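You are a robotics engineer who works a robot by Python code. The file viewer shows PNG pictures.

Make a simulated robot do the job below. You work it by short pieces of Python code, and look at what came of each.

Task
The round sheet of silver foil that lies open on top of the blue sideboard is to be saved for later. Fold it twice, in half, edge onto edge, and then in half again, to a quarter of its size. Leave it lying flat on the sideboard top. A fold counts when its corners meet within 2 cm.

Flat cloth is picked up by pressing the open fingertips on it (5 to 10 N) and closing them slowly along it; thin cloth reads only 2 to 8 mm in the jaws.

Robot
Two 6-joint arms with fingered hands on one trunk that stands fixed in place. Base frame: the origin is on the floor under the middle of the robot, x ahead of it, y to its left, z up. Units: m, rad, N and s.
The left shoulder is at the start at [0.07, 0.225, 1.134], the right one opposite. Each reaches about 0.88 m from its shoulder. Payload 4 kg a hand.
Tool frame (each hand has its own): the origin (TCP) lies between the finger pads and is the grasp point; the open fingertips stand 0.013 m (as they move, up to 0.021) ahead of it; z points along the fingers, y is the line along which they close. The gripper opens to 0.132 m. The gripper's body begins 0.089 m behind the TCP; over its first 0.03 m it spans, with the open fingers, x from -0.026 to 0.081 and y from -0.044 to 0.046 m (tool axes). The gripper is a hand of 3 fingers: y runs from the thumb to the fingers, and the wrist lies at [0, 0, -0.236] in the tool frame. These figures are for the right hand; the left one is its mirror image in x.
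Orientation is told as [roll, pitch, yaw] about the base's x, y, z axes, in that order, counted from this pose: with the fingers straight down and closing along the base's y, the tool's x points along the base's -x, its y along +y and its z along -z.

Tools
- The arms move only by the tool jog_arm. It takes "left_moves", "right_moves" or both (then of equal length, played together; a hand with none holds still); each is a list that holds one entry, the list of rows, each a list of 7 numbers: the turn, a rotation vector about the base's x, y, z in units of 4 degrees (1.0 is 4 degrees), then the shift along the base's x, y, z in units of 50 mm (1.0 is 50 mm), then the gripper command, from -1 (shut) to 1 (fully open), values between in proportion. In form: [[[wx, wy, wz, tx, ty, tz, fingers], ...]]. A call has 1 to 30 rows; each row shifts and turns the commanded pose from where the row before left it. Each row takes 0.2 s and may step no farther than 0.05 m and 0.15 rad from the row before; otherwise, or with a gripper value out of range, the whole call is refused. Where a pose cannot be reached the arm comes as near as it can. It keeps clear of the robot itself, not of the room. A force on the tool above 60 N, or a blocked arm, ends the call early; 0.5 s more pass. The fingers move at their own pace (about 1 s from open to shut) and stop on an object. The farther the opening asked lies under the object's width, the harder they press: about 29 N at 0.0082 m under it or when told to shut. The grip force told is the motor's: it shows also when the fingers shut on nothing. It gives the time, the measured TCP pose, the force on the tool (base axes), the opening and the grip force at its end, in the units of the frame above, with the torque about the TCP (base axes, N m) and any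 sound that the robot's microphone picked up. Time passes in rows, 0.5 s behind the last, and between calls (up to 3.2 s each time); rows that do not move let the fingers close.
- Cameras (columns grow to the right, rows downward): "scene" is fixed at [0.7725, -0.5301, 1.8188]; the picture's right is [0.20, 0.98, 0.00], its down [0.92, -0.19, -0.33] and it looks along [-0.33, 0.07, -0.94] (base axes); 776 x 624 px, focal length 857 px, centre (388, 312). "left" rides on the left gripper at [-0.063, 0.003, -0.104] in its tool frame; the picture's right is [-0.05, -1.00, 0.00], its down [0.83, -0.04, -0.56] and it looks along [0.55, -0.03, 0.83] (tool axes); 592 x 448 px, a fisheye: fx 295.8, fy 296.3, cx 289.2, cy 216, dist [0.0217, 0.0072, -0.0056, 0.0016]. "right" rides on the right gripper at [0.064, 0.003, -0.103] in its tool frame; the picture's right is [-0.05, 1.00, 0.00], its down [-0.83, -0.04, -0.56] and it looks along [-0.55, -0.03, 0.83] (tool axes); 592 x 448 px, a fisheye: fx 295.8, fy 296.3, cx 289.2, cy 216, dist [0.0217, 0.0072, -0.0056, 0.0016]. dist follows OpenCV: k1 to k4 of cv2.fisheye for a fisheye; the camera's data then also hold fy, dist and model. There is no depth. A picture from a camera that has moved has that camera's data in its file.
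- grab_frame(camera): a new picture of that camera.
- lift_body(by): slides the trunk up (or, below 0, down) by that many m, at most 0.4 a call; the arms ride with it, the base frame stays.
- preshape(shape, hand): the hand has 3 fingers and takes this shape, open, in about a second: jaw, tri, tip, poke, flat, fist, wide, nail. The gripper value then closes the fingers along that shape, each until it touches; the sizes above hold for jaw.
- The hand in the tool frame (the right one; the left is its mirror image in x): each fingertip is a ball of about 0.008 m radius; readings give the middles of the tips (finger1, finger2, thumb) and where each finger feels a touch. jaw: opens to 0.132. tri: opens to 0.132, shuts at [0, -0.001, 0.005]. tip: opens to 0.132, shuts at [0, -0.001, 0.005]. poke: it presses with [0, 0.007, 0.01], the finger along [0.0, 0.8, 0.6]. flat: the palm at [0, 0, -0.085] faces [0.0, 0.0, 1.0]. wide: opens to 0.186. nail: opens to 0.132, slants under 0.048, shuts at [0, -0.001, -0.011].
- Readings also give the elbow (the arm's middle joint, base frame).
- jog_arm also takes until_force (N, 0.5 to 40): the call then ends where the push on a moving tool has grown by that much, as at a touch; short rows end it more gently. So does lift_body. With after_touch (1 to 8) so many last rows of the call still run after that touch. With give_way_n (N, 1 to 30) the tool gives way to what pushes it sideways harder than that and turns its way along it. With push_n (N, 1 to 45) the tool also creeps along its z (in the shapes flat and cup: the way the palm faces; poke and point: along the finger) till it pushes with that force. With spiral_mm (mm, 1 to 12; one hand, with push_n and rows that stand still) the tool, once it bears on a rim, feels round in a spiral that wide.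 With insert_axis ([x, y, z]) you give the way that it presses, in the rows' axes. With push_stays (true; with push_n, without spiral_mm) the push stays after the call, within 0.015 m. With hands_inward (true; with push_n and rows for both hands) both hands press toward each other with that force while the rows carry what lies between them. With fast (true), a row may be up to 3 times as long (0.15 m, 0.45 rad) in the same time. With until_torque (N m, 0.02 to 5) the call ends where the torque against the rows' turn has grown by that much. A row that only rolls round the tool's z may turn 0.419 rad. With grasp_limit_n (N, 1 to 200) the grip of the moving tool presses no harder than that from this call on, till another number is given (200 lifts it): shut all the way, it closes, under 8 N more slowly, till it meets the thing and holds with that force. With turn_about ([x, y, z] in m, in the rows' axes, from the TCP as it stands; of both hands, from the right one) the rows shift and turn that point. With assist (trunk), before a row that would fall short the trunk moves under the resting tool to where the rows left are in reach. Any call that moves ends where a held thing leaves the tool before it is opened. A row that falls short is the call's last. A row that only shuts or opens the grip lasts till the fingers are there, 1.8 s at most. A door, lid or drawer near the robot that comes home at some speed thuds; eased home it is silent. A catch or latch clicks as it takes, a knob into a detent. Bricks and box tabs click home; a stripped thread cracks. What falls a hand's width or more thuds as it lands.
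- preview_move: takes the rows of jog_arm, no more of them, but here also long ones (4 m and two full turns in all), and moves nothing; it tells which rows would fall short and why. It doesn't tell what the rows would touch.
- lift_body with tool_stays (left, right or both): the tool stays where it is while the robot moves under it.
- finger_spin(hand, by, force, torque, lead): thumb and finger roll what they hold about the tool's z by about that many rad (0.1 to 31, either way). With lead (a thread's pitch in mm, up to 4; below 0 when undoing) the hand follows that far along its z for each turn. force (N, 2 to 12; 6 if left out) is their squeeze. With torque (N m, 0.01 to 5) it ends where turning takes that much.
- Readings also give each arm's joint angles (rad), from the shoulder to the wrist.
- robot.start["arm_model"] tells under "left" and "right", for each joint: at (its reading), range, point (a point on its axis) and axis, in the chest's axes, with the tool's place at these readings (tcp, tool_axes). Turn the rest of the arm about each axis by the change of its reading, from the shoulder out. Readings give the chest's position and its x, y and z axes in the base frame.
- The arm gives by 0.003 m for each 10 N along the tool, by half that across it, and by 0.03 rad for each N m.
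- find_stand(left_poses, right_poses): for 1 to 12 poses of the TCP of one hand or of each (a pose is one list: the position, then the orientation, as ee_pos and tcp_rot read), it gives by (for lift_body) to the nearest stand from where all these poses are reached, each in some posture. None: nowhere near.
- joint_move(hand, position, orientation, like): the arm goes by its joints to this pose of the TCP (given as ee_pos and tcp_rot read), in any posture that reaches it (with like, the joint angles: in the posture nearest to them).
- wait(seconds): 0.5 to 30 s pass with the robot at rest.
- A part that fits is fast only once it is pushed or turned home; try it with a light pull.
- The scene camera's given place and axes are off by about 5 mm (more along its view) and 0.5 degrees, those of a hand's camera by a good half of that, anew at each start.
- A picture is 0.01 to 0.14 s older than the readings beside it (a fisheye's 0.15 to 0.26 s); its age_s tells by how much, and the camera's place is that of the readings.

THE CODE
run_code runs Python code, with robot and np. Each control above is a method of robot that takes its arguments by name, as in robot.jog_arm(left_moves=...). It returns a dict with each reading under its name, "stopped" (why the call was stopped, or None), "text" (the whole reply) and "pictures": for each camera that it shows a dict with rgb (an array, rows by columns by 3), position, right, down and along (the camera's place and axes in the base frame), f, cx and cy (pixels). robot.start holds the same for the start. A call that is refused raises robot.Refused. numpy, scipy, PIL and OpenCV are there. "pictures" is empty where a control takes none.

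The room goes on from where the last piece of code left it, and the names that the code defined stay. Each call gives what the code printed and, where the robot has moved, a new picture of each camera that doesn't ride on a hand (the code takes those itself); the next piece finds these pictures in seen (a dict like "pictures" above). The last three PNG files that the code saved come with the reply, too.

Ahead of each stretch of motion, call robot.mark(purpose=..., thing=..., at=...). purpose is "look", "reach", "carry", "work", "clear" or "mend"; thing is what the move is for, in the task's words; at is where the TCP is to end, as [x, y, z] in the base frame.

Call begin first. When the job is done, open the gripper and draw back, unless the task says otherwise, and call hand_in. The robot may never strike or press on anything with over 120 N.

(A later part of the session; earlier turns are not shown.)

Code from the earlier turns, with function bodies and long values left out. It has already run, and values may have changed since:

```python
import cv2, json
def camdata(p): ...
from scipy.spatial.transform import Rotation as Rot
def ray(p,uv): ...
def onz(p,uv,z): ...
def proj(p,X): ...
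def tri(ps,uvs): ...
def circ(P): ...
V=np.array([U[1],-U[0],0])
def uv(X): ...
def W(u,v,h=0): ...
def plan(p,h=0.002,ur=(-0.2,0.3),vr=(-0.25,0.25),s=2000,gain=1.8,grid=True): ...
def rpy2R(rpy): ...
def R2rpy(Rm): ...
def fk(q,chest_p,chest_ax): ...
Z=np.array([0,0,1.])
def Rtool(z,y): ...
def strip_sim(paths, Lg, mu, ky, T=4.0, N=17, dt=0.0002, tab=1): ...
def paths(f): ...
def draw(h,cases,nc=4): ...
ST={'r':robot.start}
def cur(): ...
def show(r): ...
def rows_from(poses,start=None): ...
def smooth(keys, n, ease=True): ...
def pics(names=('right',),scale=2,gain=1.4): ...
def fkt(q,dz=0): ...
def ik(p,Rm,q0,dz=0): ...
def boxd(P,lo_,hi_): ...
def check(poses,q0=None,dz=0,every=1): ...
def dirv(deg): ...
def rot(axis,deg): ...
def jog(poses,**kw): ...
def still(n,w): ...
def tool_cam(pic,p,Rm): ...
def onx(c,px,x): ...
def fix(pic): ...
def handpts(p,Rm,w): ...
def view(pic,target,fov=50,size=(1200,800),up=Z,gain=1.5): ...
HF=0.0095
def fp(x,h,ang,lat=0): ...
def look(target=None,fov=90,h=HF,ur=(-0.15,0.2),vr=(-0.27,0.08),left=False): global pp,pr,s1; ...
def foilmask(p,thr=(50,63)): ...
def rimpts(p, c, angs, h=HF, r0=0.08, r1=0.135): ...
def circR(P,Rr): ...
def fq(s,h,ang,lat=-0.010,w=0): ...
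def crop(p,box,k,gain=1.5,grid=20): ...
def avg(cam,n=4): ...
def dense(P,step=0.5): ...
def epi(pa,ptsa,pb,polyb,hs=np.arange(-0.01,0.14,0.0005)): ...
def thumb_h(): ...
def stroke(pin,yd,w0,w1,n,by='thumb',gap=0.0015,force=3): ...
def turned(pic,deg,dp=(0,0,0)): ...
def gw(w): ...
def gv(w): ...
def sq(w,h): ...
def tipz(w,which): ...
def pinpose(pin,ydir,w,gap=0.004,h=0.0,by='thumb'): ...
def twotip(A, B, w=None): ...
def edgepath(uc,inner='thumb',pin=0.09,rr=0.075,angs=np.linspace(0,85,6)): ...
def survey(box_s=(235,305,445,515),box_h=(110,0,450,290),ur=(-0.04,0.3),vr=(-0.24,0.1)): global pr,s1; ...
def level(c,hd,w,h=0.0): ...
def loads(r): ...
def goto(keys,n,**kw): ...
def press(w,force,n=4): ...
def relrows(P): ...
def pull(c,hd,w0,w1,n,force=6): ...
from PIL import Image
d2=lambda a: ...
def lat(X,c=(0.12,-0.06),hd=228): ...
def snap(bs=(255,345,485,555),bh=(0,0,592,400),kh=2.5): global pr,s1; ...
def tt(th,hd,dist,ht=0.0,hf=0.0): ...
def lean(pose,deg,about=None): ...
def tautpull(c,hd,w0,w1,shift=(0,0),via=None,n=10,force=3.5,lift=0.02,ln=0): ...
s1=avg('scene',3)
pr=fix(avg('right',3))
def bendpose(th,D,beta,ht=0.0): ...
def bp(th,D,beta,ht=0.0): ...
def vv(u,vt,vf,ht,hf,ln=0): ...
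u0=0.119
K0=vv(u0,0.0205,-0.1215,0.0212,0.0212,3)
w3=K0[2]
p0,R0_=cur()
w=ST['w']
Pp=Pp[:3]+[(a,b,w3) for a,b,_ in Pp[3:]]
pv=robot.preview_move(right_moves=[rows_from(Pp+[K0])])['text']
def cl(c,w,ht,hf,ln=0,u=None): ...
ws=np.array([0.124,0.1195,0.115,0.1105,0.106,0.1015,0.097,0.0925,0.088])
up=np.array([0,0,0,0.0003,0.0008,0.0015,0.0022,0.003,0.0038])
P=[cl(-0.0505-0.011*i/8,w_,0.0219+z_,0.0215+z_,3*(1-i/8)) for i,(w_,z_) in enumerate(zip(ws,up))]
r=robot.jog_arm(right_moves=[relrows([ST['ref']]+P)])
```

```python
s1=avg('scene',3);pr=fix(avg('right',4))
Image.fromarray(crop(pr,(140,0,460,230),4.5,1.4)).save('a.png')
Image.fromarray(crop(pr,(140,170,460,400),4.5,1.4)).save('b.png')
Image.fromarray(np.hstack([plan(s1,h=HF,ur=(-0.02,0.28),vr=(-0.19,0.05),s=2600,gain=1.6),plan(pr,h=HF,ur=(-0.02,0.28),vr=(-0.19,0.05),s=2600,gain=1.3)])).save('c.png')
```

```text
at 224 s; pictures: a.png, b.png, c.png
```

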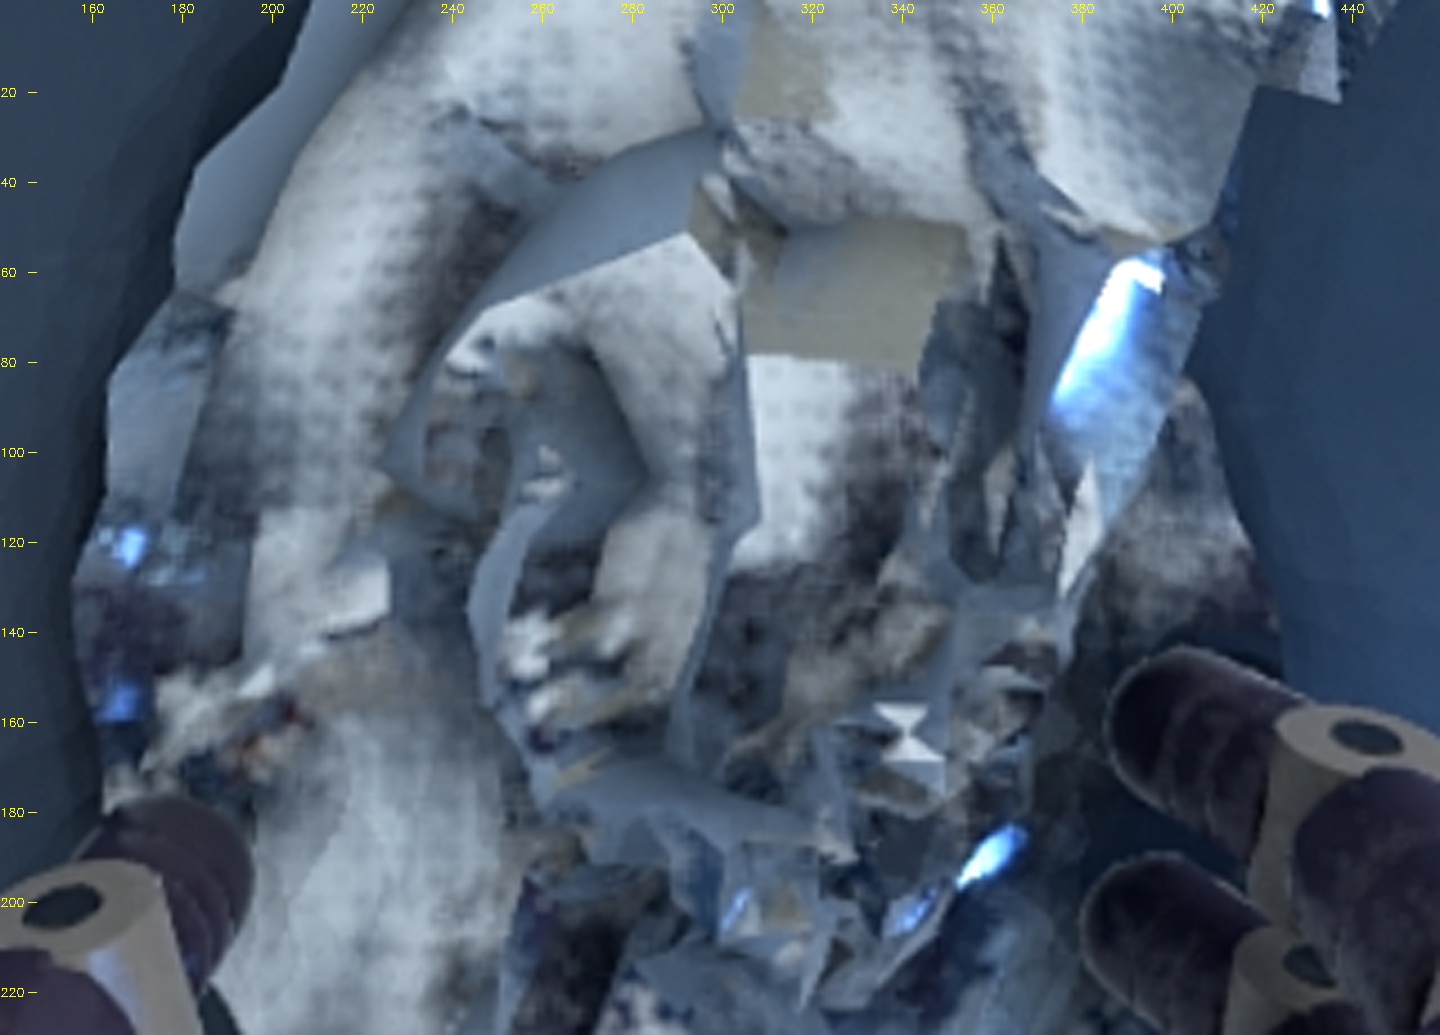

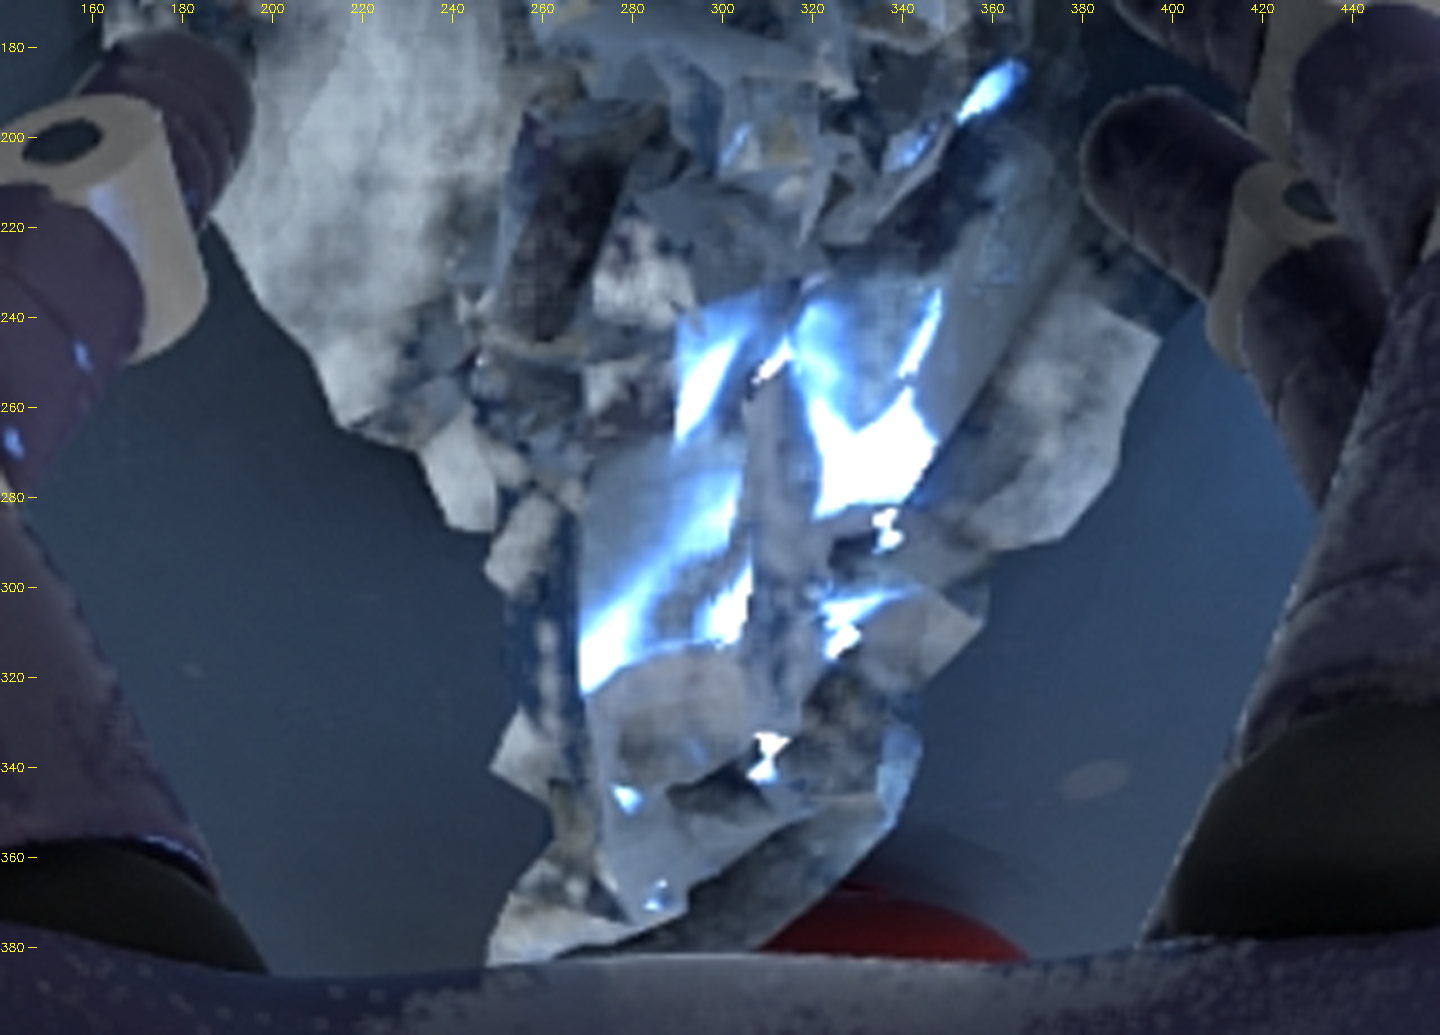

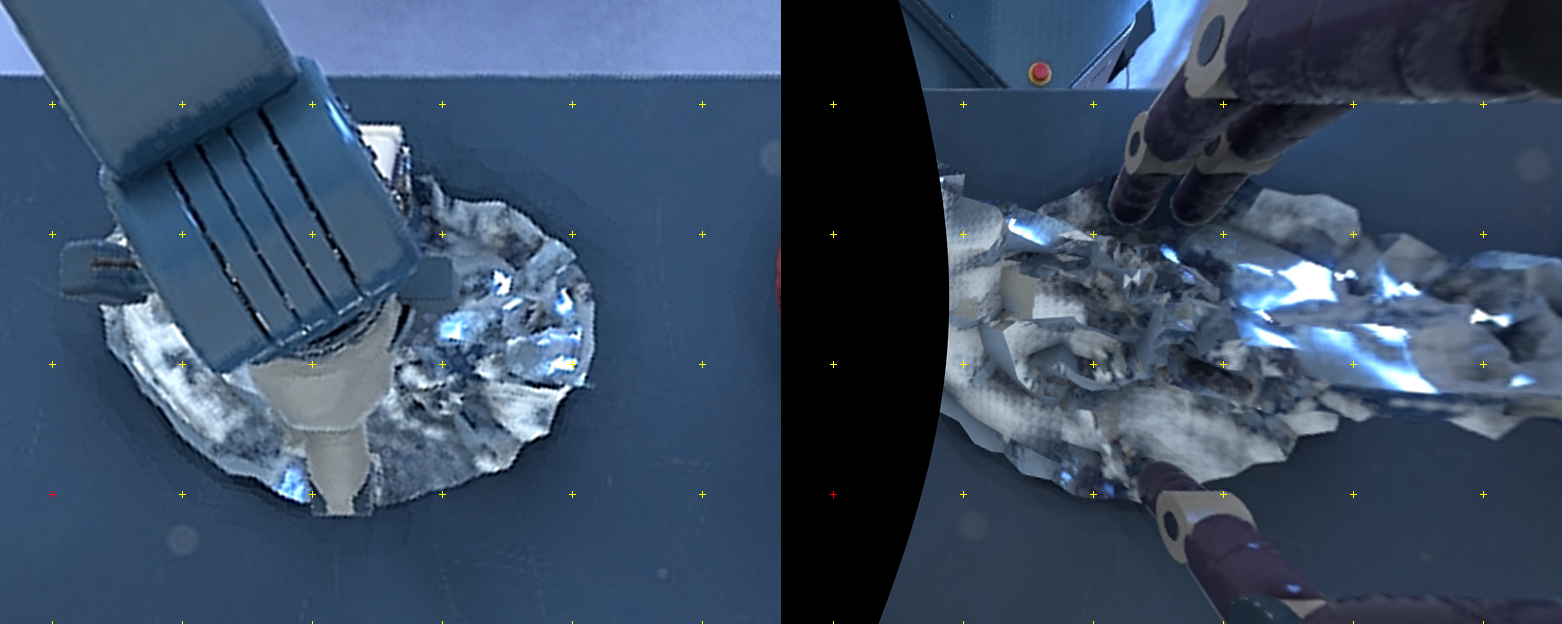

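```python
g=robot.grab_frame(camera='left');pl=g['pictures']['left'];Image.fromarray(pl['rgb']).save('a.png')
r=ST['r'];print(r['left_ee_pos'],r['left_tcp_rot'],r['left_joint angles'],uv(np.array(r['left_ee_pos'])))
print(proj(pl,W(0.12,-0.06,0.04)))
Image.fromarray(crop(s1,(340,420,460,530),10,1.5)).save('b.png')
```

```text
[0.6591, 0.2251, 0.9507] [0.0, 0.002, 0.001] [2.335, 0.0, 0.0, 1.037, 0.0, -1.281, 1.573] [[ 0.6889 -0.5294  0.1607]]
[[656.21487734 227.12302172]]
at 224 s; pictures: a.png, b.png
```

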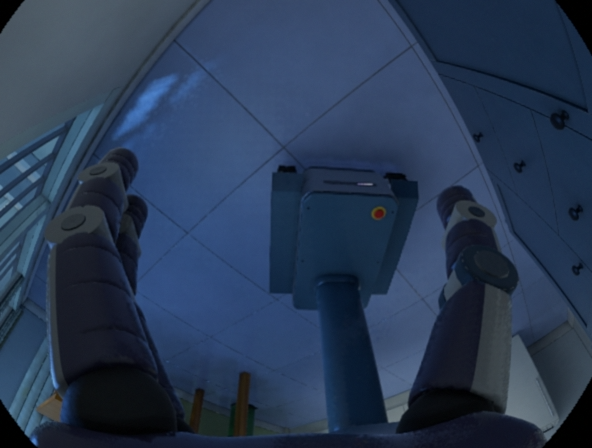

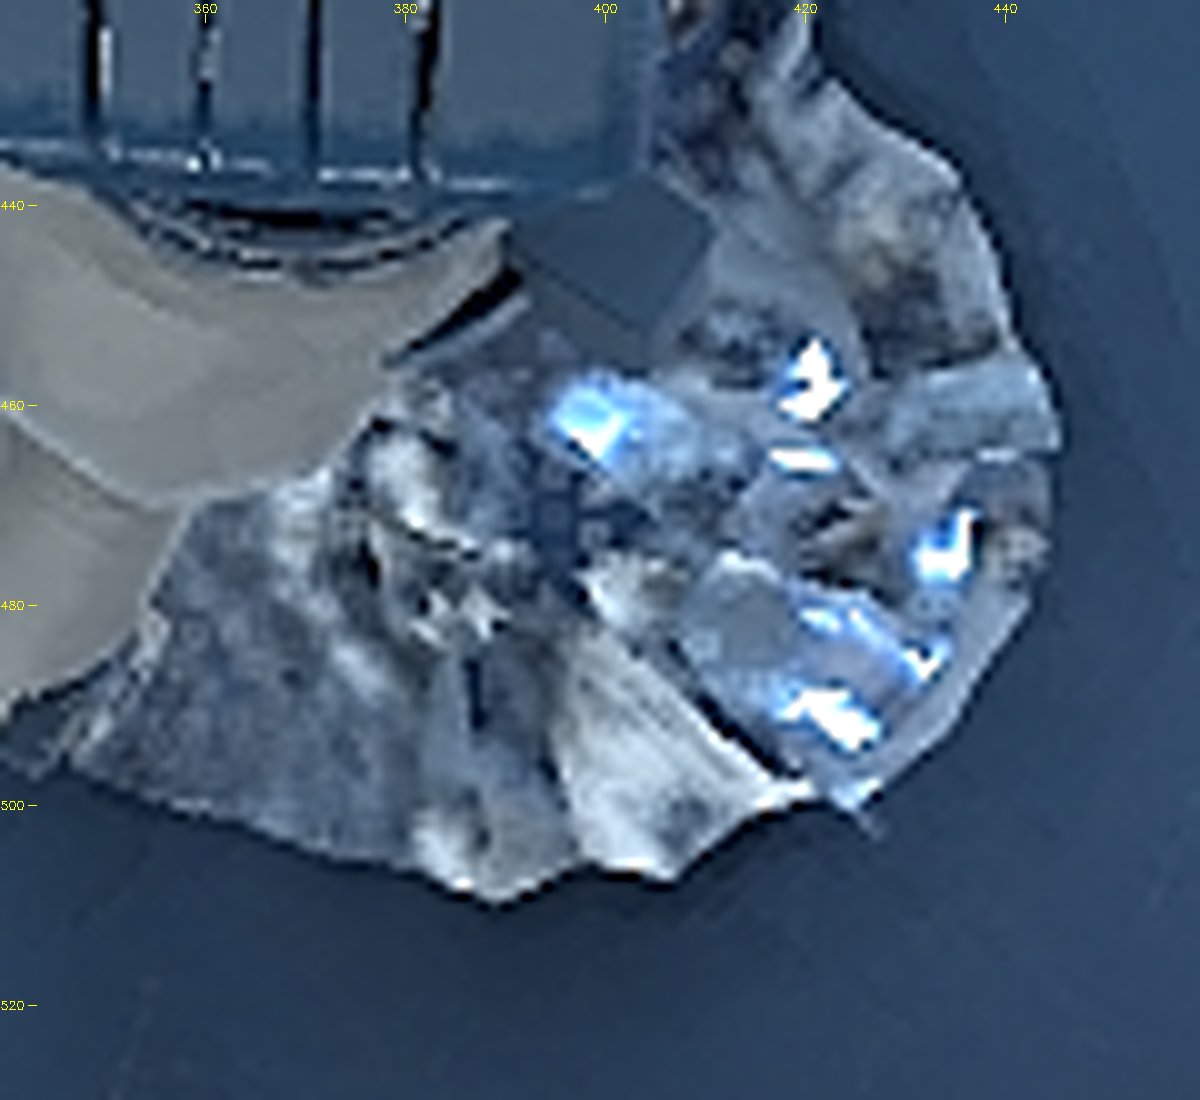

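```python
r=ST['r'];pL=np.array(r['left_ee_pos']);RL=rpy2R(r['left_tcp_rot'])
def leftpose(pos,tilt,tgt=W(0.12,-0.09,0.03)):
    d=tgt-np.array(pos);d[2]=0;d/=np.linalg.norm(d);t=np.radians(tilt)
    z=-Z*np.cos(t)+d*np.sin(t);x=d*np.cos(t)+Z*np.sin(t);y=np.cross(z,x)
    return (np.array(pos,float),np.column_stack([x,y,z]),0.186)
for pos,tilt in [((0.60,-0.22,0.86),40),((0.60,-0.20,0.86),30),((0.58,-0.24,0.85),45),((0.60,-0.26,0.85),50),((0.6,-0.30,0.85),55)]:
    k=leftpose(pos,tilt);A=smooth([(pL,RL,0.186),k],18)
    print(pos,tilt,uv(k[0])[0],'cam',uv(k[0]+k[1]@np.array([-0.063,0.003,-0.104]))[0],robot.preview_move(left_moves=[rows_from(A,start=(pL,RL))])['text'][:260])
```

```text
(0.6, -0.22, 0.86) 40 [ 0.3342 -0.2541  0.07  ] cam [ 0.4238 -0.3265  0.1092] left hand would fall short: row 12, 13, 14, 15, 16, 17, 18 (row 12: the arm would meet the robot's body; short by 0.024 m and 0.087 rad; no clear posture reaches the last pose from here; with assist the robot looks for a place from which the rows are in reach)
(0.6, -0.2, 0.86) 30 [ 0.3483 -0.2683  0.07  ] cam [ 0.4304 -0.3363  0.1286] left hand would fall short: row 11, 12, 13, 14, 15, 16, 17, 18 (row 11: the arm would meet the robot's body; short by 0.027 m and 0.087 rad; no clear posture reaches the last pose from here; with assist the robot looks for a place from which the rows are in re
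(0.58, -0.24, 0.85) 45 [ 0.3059 -0.2539  0.06  ] cam [ 0.3925 -0.3342  0.089 ] left hand would fall short: row 11, 12, 13, 14, 15, 16, 17, 18 (row 11: the arm would meet the robot's body; short by 0.016 m and 0.052 rad; no clear posture reaches the last pose from here; with assist the robot looks for a place from which the rows are in re
(0.6, -0.26, 0.85) 50 [ 0.3061 -0.2256  0.06  ] cam [ 0.4015 -0.2988  0.0786] left hand would fall short: row 13, 14, 15, 16, 17, 18 (row 13: the arm would meet the robot's body; short by 0.031 m and 0.105 rad; no clear posture reaches the last pose from here; with assist the robot looks for a place from which the rows are in reach)
lef
(0.6, -0.3, 0.85) 55 [ 0.278  -0.1971  0.06  ] cam [ 0.3767 -0.2677  0.068 ] left hand would fall short: row 10, 12, 14, 17 (row 10: the arm is stretched; short by 0.03 m and 0.087 rad; no clear posture reaches the last pose from here; with assist the robot looks for a place from which the rows are in reach)
left fingertips at the last
at 224 s; pictures: scene
```

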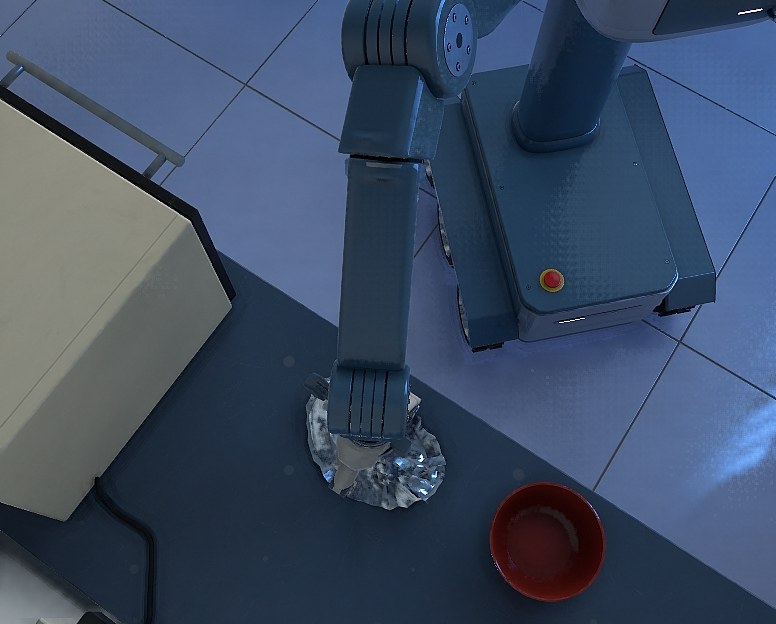

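```python
def lpose(pos,tilt,roll,tgt=W(0.12,-0.09,0.03)):
    p,Rm,w_=leftpose(pos,tilt,tgt);return (p,Rm@Rot.from_rotvec([0,0,np.radians(roll)]).as_matrix(),w_)
def seen_px(k,X):
    c=k[0]+k[1]@np.array([-0.063,0.003,-0.104]);d=k[1].T@(X-c)
    x=d@np.array([-0.05,-1,0]);y=d@np.array([0.83,-0.04,-0.56]);z=d@np.array([0.55,-0.03,0.83])
    th=np.arctan2(np.hypot(x,y),z);s=296*th/np.hypot(x,y);return round(289+x*s),round(216+y*s),round(np.linalg.norm(d),3)
for pos,tilt,roll in [((0.60,-0.12,0.86),45,0),((0.60,-0.06,0.86),45,0),((0.58,-0.15,0.86),70,0),((0.55,-0.2,0.86),75,0),((0.55,-0.2,0.86),75,90),((0.55,-0.24,0.86),80,0),((0.5,-0.2,0.87),75,0),((0.62,-0.2,0.87),75,0),((0.56,-0.18,0.86),60,0)]:
    k=lpose(pos,tilt,roll);A=smooth([(pL,RL,0.186),k],24)
    print(pos,tilt,roll,uv(k[0])[0],'cam',uv(k[0]+k[1]@np.array([-0.063,0.003,-0.104]))[0],seen_px(k,W(0.12,-0.06,0.04)),robot.preview_move(left_moves=[rows_from(A,start=(pL,RL))])['text'][:130])
```

```text
(0.6, -0.12, 0.86) 45 0 [ 0.4044 -0.3253  0.07  ] cam [ 0.4935 -0.4028  0.099 ] (295, 239, 0.51) left hand would fall short: row 21, 22, 23, 24 (row 21: the arm would meet the robot's body; short by 0.004 m and 0.017 rad; the l
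(0.6, -0.06, 0.86) 45 0 [ 0.4466 -0.368   0.07  ] cam [ 0.5346 -0.4468  0.099 ] (293, 243, 0.57) every row is in reach
left fingertips at the last pose, as now bent (base frame): [[0.526, -0.048, 0.849], [0.525, -0.065, 0.865],
(0.58, -0.15, 0.86) 70 0 [ 0.3691 -0.318   0.07  ] cam [ 0.4551 -0.4007  0.0464] (300, 140, 0.478) left hand would fall short: row 24 (row 24: the arm would meet the robot's body; short by 0.004 m and 0.017 rad; the last pose is 
(0.55, -0.2, 0.86) 75 0 [ 0.3127 -0.3034  0.07  ] cam [ 0.3887 -0.3921  0.0361] (301, 121, 0.427) left hand would fall short: row 19, 20, 21, 22, 23, 24 (row 19: the arm would meet the robot's body; short by 0.007 m and 0.035 ra
(0.55, -0.2, 0.86) 75 90 [ 0.3127 -0.3034  0.07  ] cam [ 0.4273 -0.3364  0.094 ] (328, 74, 0.417) left hand would fall short: row 17, 18, 19, 20, 21, 22, 23, 24 (row 17: the arm would meet the robot's body; short by 0.021 m and 
(0.55, -0.24, 0.86) 80 0 [ 0.2846 -0.275   0.07  ] cam [ 0.3577 -0.3617  0.026 ] (304, 103, 0.384) left hand would fall short: row 18, 19, 20, 21, 22, 23, 24 (row 18: the arm would meet the robot's body; short by 0.007 m and 0.03
(0.5, -0.2, 0.87) 75 0 [ 0.2771 -0.3386  0.08  ] cam [ 0.3369 -0.4389  0.0461] (298, 114, 0.437) left hand would fall short: row 17, 18, 19, 20, 21, 22, 23, 24 (row 17: the arm would meet the robot's body; short by 0.021 m and 
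(0.62, -0.2, 0.87) 75 0 [ 0.3625 -0.2543  0.08  ] cam [ 0.4575 -0.3222  0.0461] (305, 114, 0.427) left hand would fall short: row 8, 9, 10, 11, 12, 13, 14 (row 8: the arm is stretched; short by 0.009 m and 0.035 rad; another pos
(0.56, -0.18, 0.86) 60 0 [ 0.3338 -0.3106  0.07  ] cam [ 0.4163 -0.4     0.0674] (298, 178, 0.452) left hand would fall short: row 18, 19, 20, 21, 22, 23, 24 (row 18: the arm would meet the robot's body; short by 0.008 m and 0.03
at 224 s; pictures: scene
```

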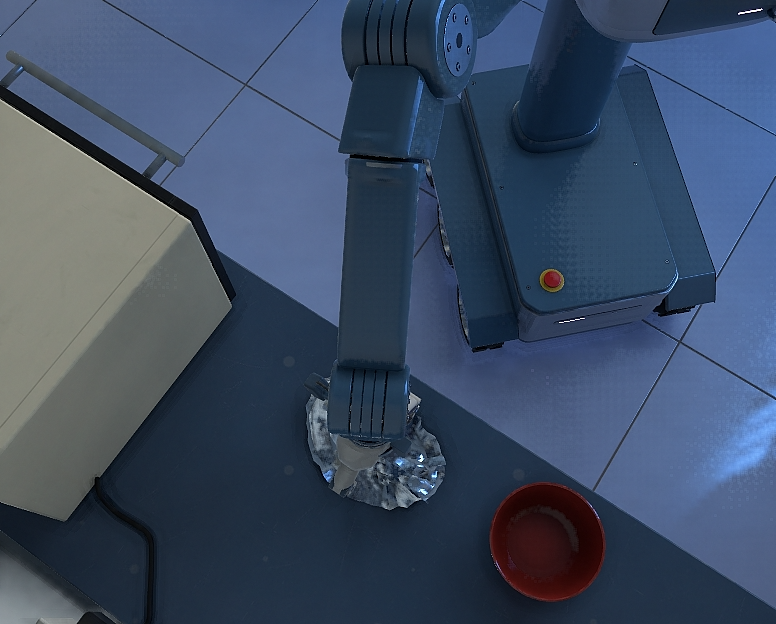

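```python
k=lpose((0.59,-0.115,0.865),66,0);A=smooth([(pL,RL,0.186),k],19)
rowsL=rows_from(A,start=(pL,RL));pv=robot.preview_move(left_moves=[rowsL])['text'];print(pv)
if pv.startswith('every'):
    robot.mark(purpose='look',thing='side view of the silver foil',at=list(k[0]))
    r=robot.jog_arm(left_moves=[rowsL]);show(r);print(thumb_h(),r['left_ee_pos'])
    robot.grab_frame(camera='left');pl=avg('left',6)
    Image.fromarray(np.clip(pl['rgb'],0,255).astype(np.uint8)).save('a.png')
    q=proj(pl,W(0.12,-0.06,0.04))[0];print(q)
    Image.fromarray(crop(pl,(int(q[0])-75,int(q[1])-50,int(q[0])+75,int(q[1])+40),9,2.0)).save('b.png')
```

```text
every row is in reach
left fingertips at the last pose, as now bent (base frame): [[0.516, -0.109, 0.852], [0.515, -0.119, 0.874], [0.664, -0.124, 0.864]]
t 228.8 stop None uvh [ 0.1193 -0.0621  0.0286] rpy [ 0.2  0.  44.6] F(uvz) [-0.9 -0.2 -0.2] T [-0.01, -0.02, 0.01] w 0.0867 gf 0.1
  tips [[0.0121, 0.0505, 0.0053], [-0.0123, 0.0515, 0.0048], [-0.0004, -0.0529, 0.0046]] q [2.276, 0.637, 0.0, 1.162, 2.69, 1.04, 0.511] elbow [-0.0261 -0.3325  0.4062] chest [0.0212, 0.0005, 1.0528]
   {"left joints allow a turn about the tool's z of": [5.411, -0.524]}
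[array([ 0.1072, -0.1126,  0.0235]), array([ 0.1316, -0.1136,  0.024 ]), array([ 0.1197, -0.0092,  0.0238])] [0.5885, -0.114, 0.8649]
[299.00040353 156.45056724]
at 229 s; pictures: scene, a.png, b.png
```

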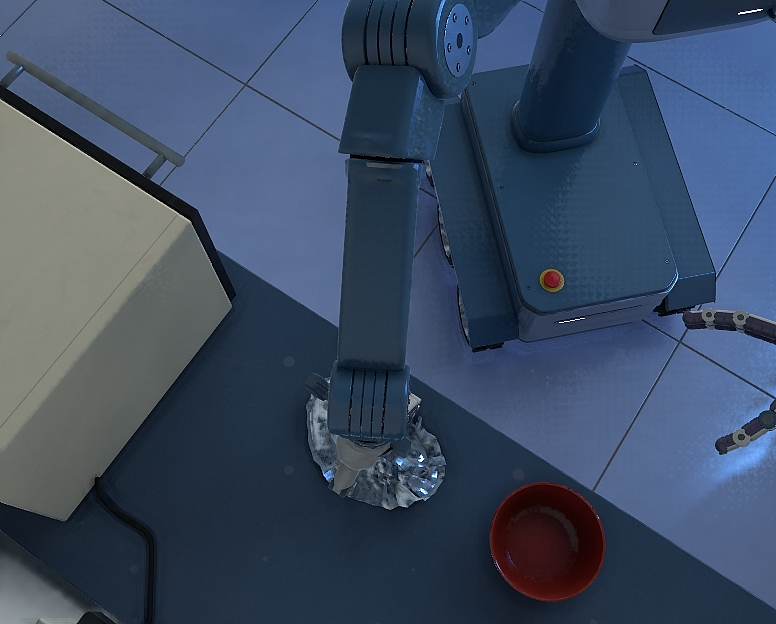

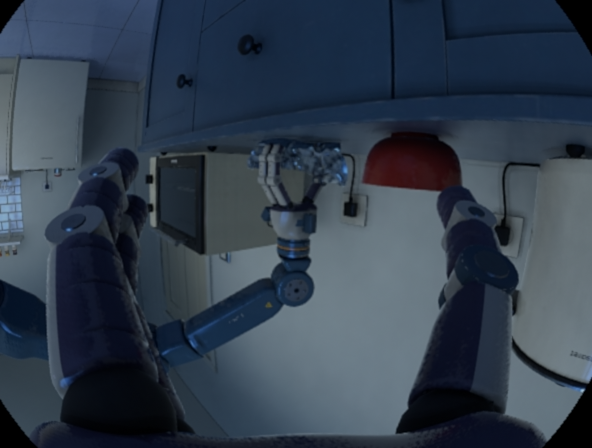

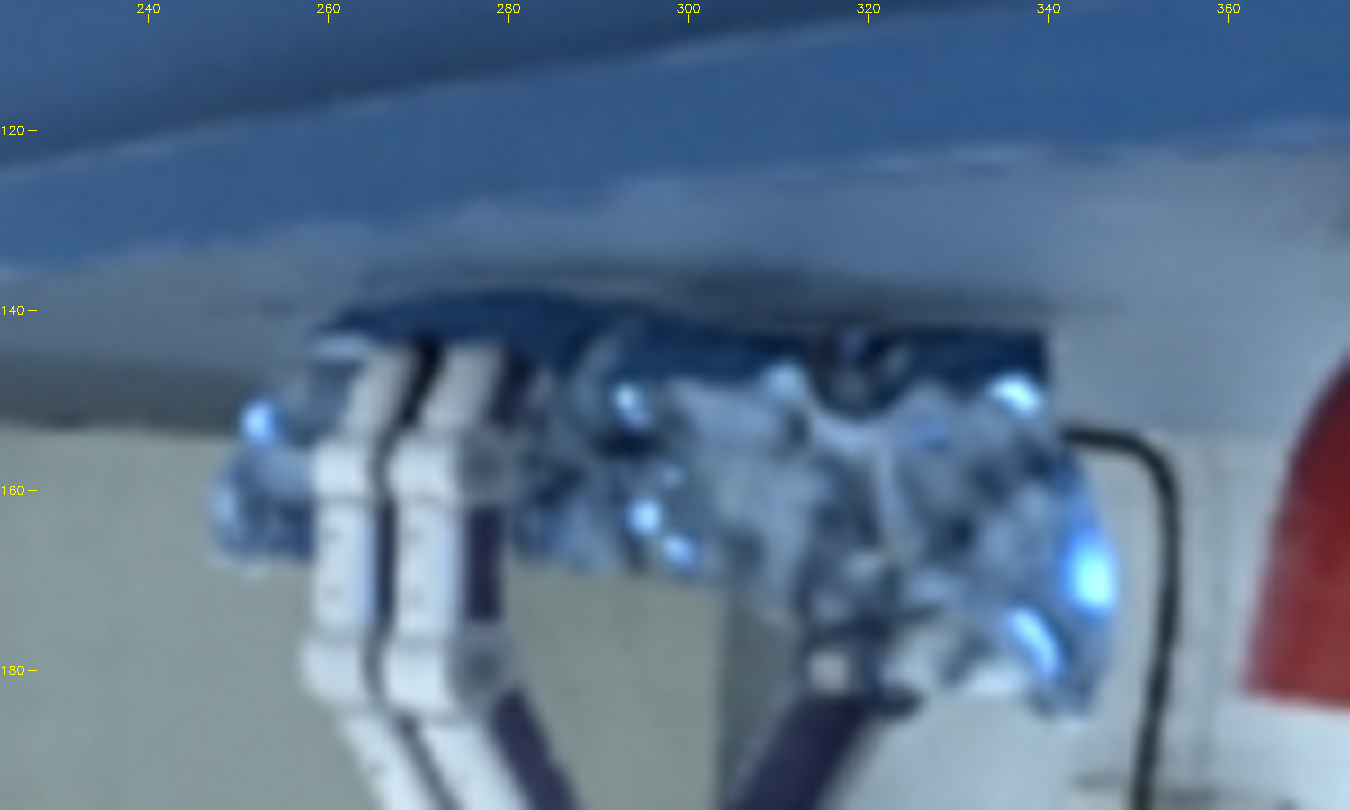

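```python
def side(tgt=(0.12,-0.07),name='c.png',n=5,fov=30,hs=(0,0.02,0.04,0.06,0.08)):
    global pl
    pl=avg('left',n);c=np.array(pl['position']);T=W(tgt[0],tgt[1],0.05);d=T-c;dist=np.linalg.norm(d);d/=dist
    e1=np.cross(d,Z);e1/=np.linalg.norm(e1);e2=np.cross(d,e1);Wd,Hd=1400,700;f=Wd/2/np.tan(np.radians(fov/2))
    xs,ys=np.meshgrid((np.arange(Wd)-Wd/2)/f,(np.arange(Hd)-Hd/2)/f)
    q=proj(pl,c+dist*(d+xs.reshape(-1,1)*e1+ys.reshape(-1,1)*e2)).astype(np.float32)
    g=pl['rgb'].astype(np.float32);g=g+1.0*(g-cv2.GaussianBlur(g,(0,0),1.0))
    im=np.clip(cv2.remap(g*1.9,q[:,0].reshape(Hd,Wd),q[:,1].reshape(Hd,Wd),cv2.INTER_LANCZOS4),0,255).astype(np.uint8)
    for h in hs:
        X=W(tgt[0],tgt[1],0.0105+h)-c;y=int(Hd/2+f*(X@e2)/(X@d))
        for x in range(20,Wd,80): cv2.line(im,(x,y),(x+6,y),(255,255,0),1)
        cv2.putText(im,'%d'%round(h*100),(30,y),0,0.6,(255,255,0),1)
    Image.fromarray(im).save(name)
def tv(vt,vf,ht,hf,ln=0): return vv(u0,vt,vf,ht,hf,ln)
ref=tv(-0.0085,-0.1145,0.0238,0.0237)
P=[ref,tv(-0.002,-0.1145,0.0245,0.0237),tv(0.005,-0.1145,0.027,0.0237),tv(0.011,-0.1145,0.031,0.0237),tv(0.016,-0.1145,0.035,0.0237)]
print([round(p_[2],4) for p_ in P])
robot.mark(purpose='work',thing='first fold of the silver foil, thumb higher on its side',at=list(P[-1][0]))
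r=robot.jog_arm(right_moves=[relrows(P)]);show(r);ST['w']=P[-1][2];ST['ref']=P[-1];print(thumb_h())
robot.grab_frame(camera='right')
snap((260,330,490,560),(0,0,592,448));side()
```

```text
[0.088, 0.0945, 0.1015, 0.1077, 0.113]
t 230.1 stop None uvh [ 0.1179 -0.0504  0.0338] rpy [-4.8 -0.1 44.5] F(uvz) [ 0.3 -0.1  0.1] T [0.02, -0.01, 0.01] w 0.1123 gf 0.0
  tips [[0.0114, 0.0639, 0.0059], [-0.0122, 0.0638, 0.0052], [0.0005, -0.0663, 0.0048]] q [2.318, 0.649, 0.0, 1.215, 2.606, 0.956, 0.571] elbow [-0.0334 -0.3406  0.4167] chest [0.0212, 0.0004, 1.0528]
   {"right joints allow a turn about the tool's z of": [2.443, -3.491]}
[array([ 0.1066, -0.1136,  0.0226]), array([ 0.1302, -0.1135,  0.0234]), array([0.1173, 0.0161, 0.0345])]
at 230 s; pictures: scene, a.png, b.png, c.png
```

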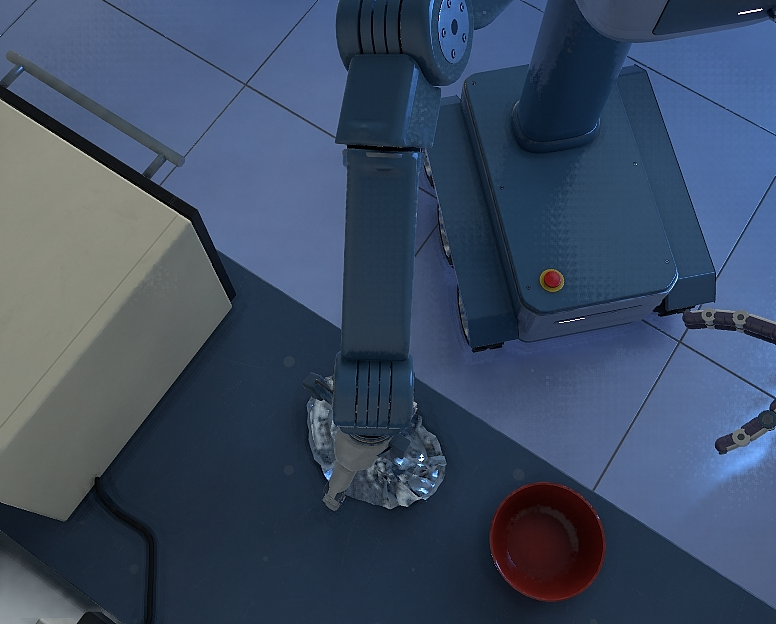

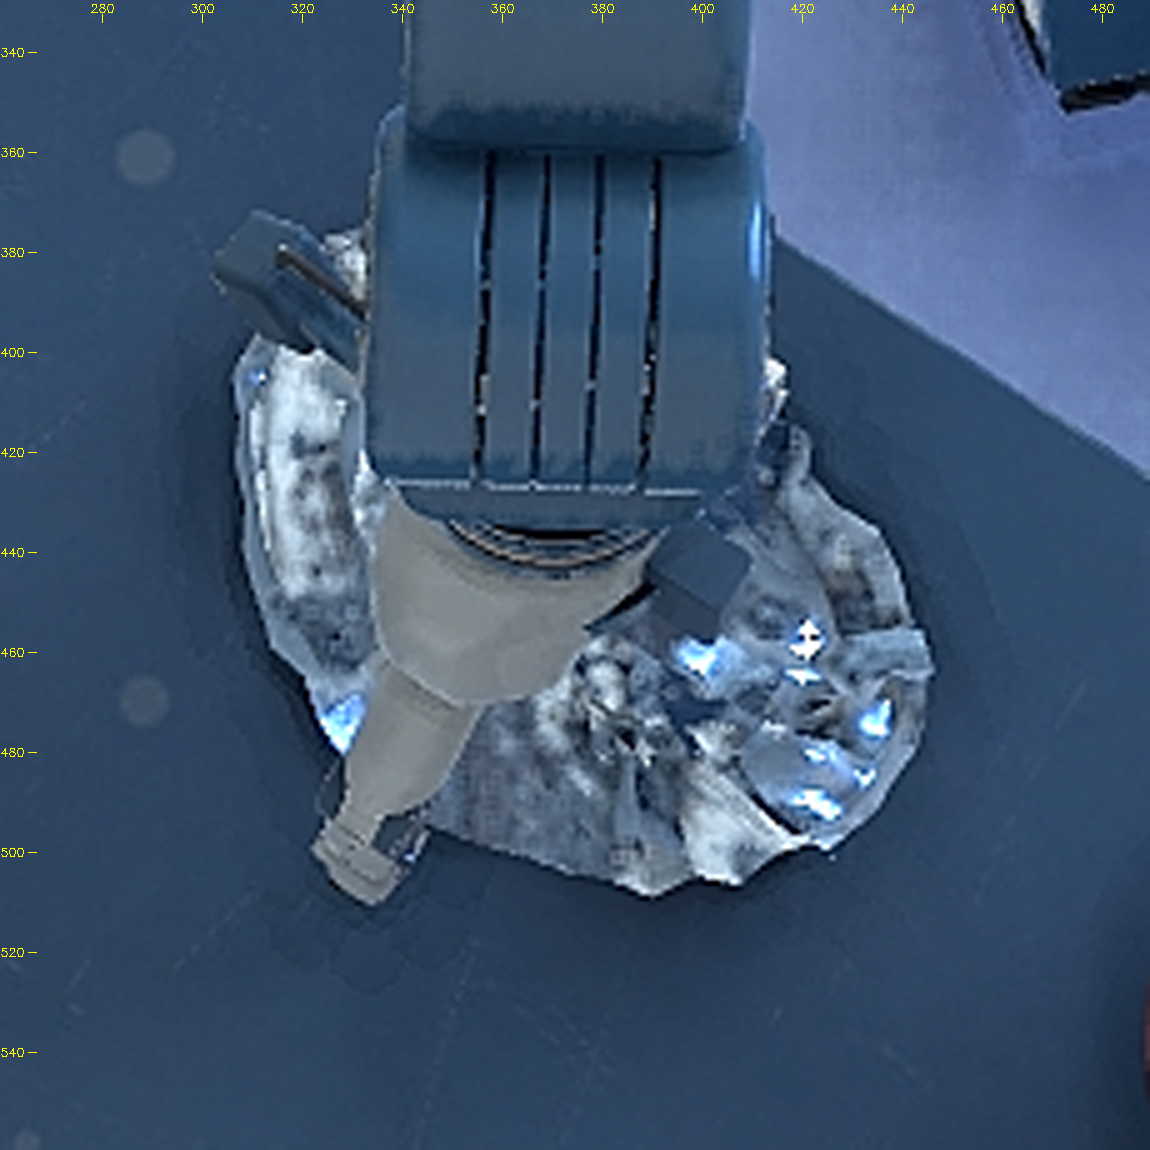

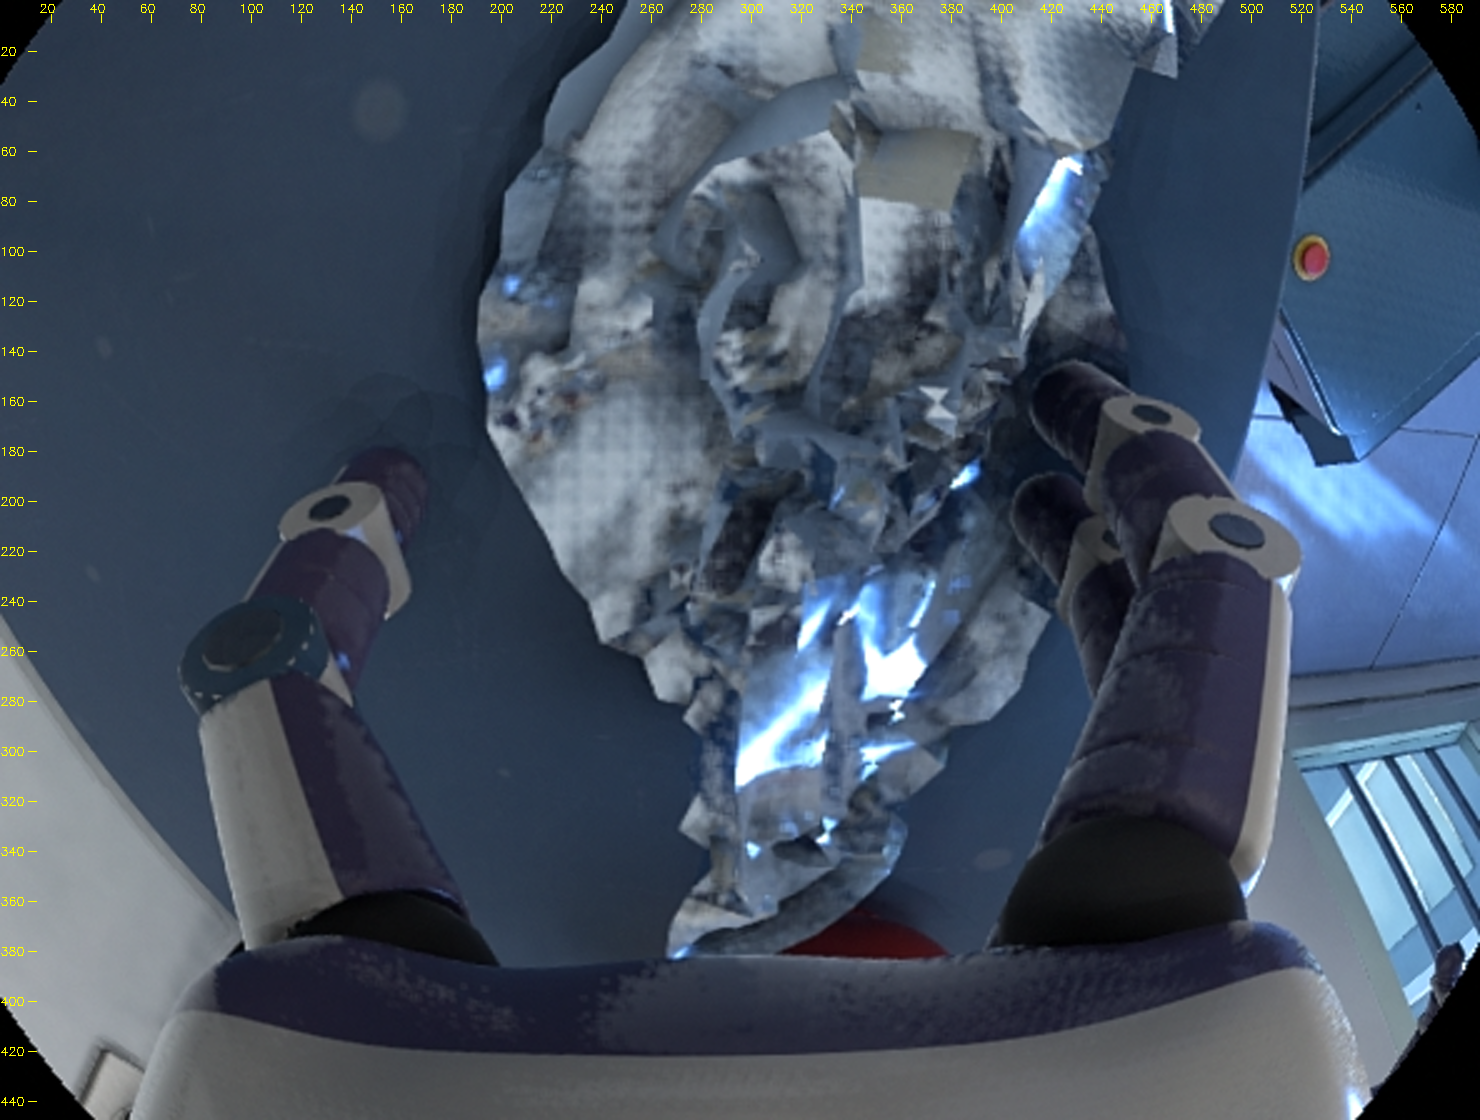

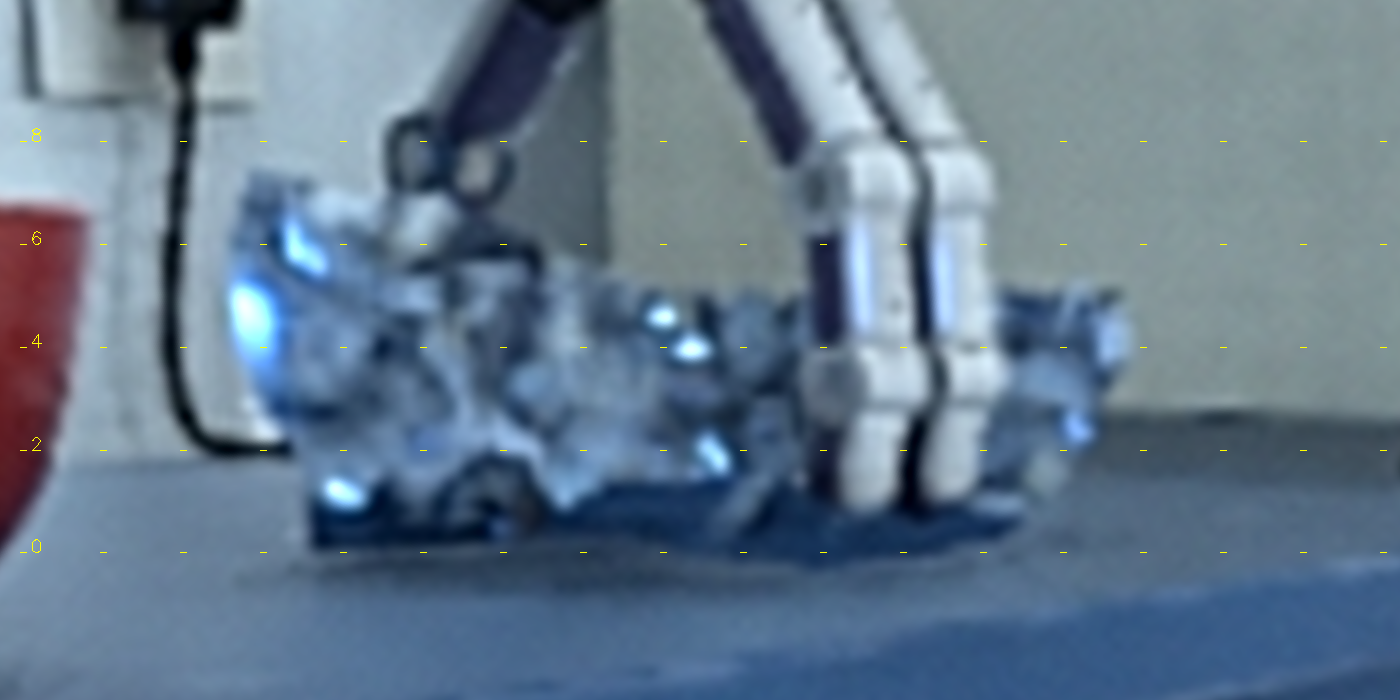

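```python
n=13;t=np.linspace(0,1,n+1)
Dd=0.1305+(0.05-0.1305)*t;vf=-0.1145+0.002*t
hf=np.interp(t,[0,0.5,1],[0.0237,0.0245,0.031]);ht=np.interp(t,[0,0.4,1],[0.035,0.034,0.034])
P=[tv(vf_+D_,vf_,ht_,hf_) for D_,vf_,ht_,hf_ in zip(Dd,vf,ht,hf)]
print([round(p_[2],4) for p_ in P])
print(robot.preview_move(right_moves=[relrows([ST['ref']]+P[1:])])['text'])
robot.mark(purpose='work',thing='first fold of the silver foil, rims pushed together',at=list(P[-1][0]))
r=robot.jog_arm(right_moves=[relrows([ST['ref']]+P[1:])]);show(r);ST['w']=P[-1][2];ST['ref']=P[-1];print(thumb_h())
robot.grab_frame(camera='right')
snap((260,330,490,560),(0,0,592,448));side((0.12,-0.09))
```

```text
[0.113, 0.1068, 0.1006, 0.0944, 0.0882, 0.082, 0.0758, 0.0696, 0.0633, 0.0571, 0.0508, 0.0446, 0.0383, 0.0321]
every row is in reach
right fingertips at the last pose, as now bent (base frame): [[0.51, -0.453, 0.819], [0.527, -0.436, 0.82], [0.61, -0.536, 0.826]]
t 233.1 stop None uvh [ 0.1188 -0.0879  0.0371] rpy [-2.2 -0.2 44.5] F(uvz) [-0.3  0.4  0.6] T [0.01, 0.02, -0.02] w 0.0317 gf 13.4
  tips [[0.0111, 0.0227, 0.0036], [-0.0119, 0.0228, 0.004], [-0.0001, -0.0219, 0.0031]] q [2.412, 0.67, 0.0, 1.365, 2.541, 0.956, 0.654] elbow [-0.0503 -0.3475  0.4327] chest [0.0213, 0.0004, 1.0528]
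   {"right joints allow a turn about the tool's z of": [2.269, -3.491]}
[array([ 0.1078, -0.1105,  0.0326]), array([ 0.1308, -0.1105,  0.0323]), array([ 0.1188, -0.0659,  0.0349])]
at 234 s; pictures: scene, a.png, b.png, c.png
```

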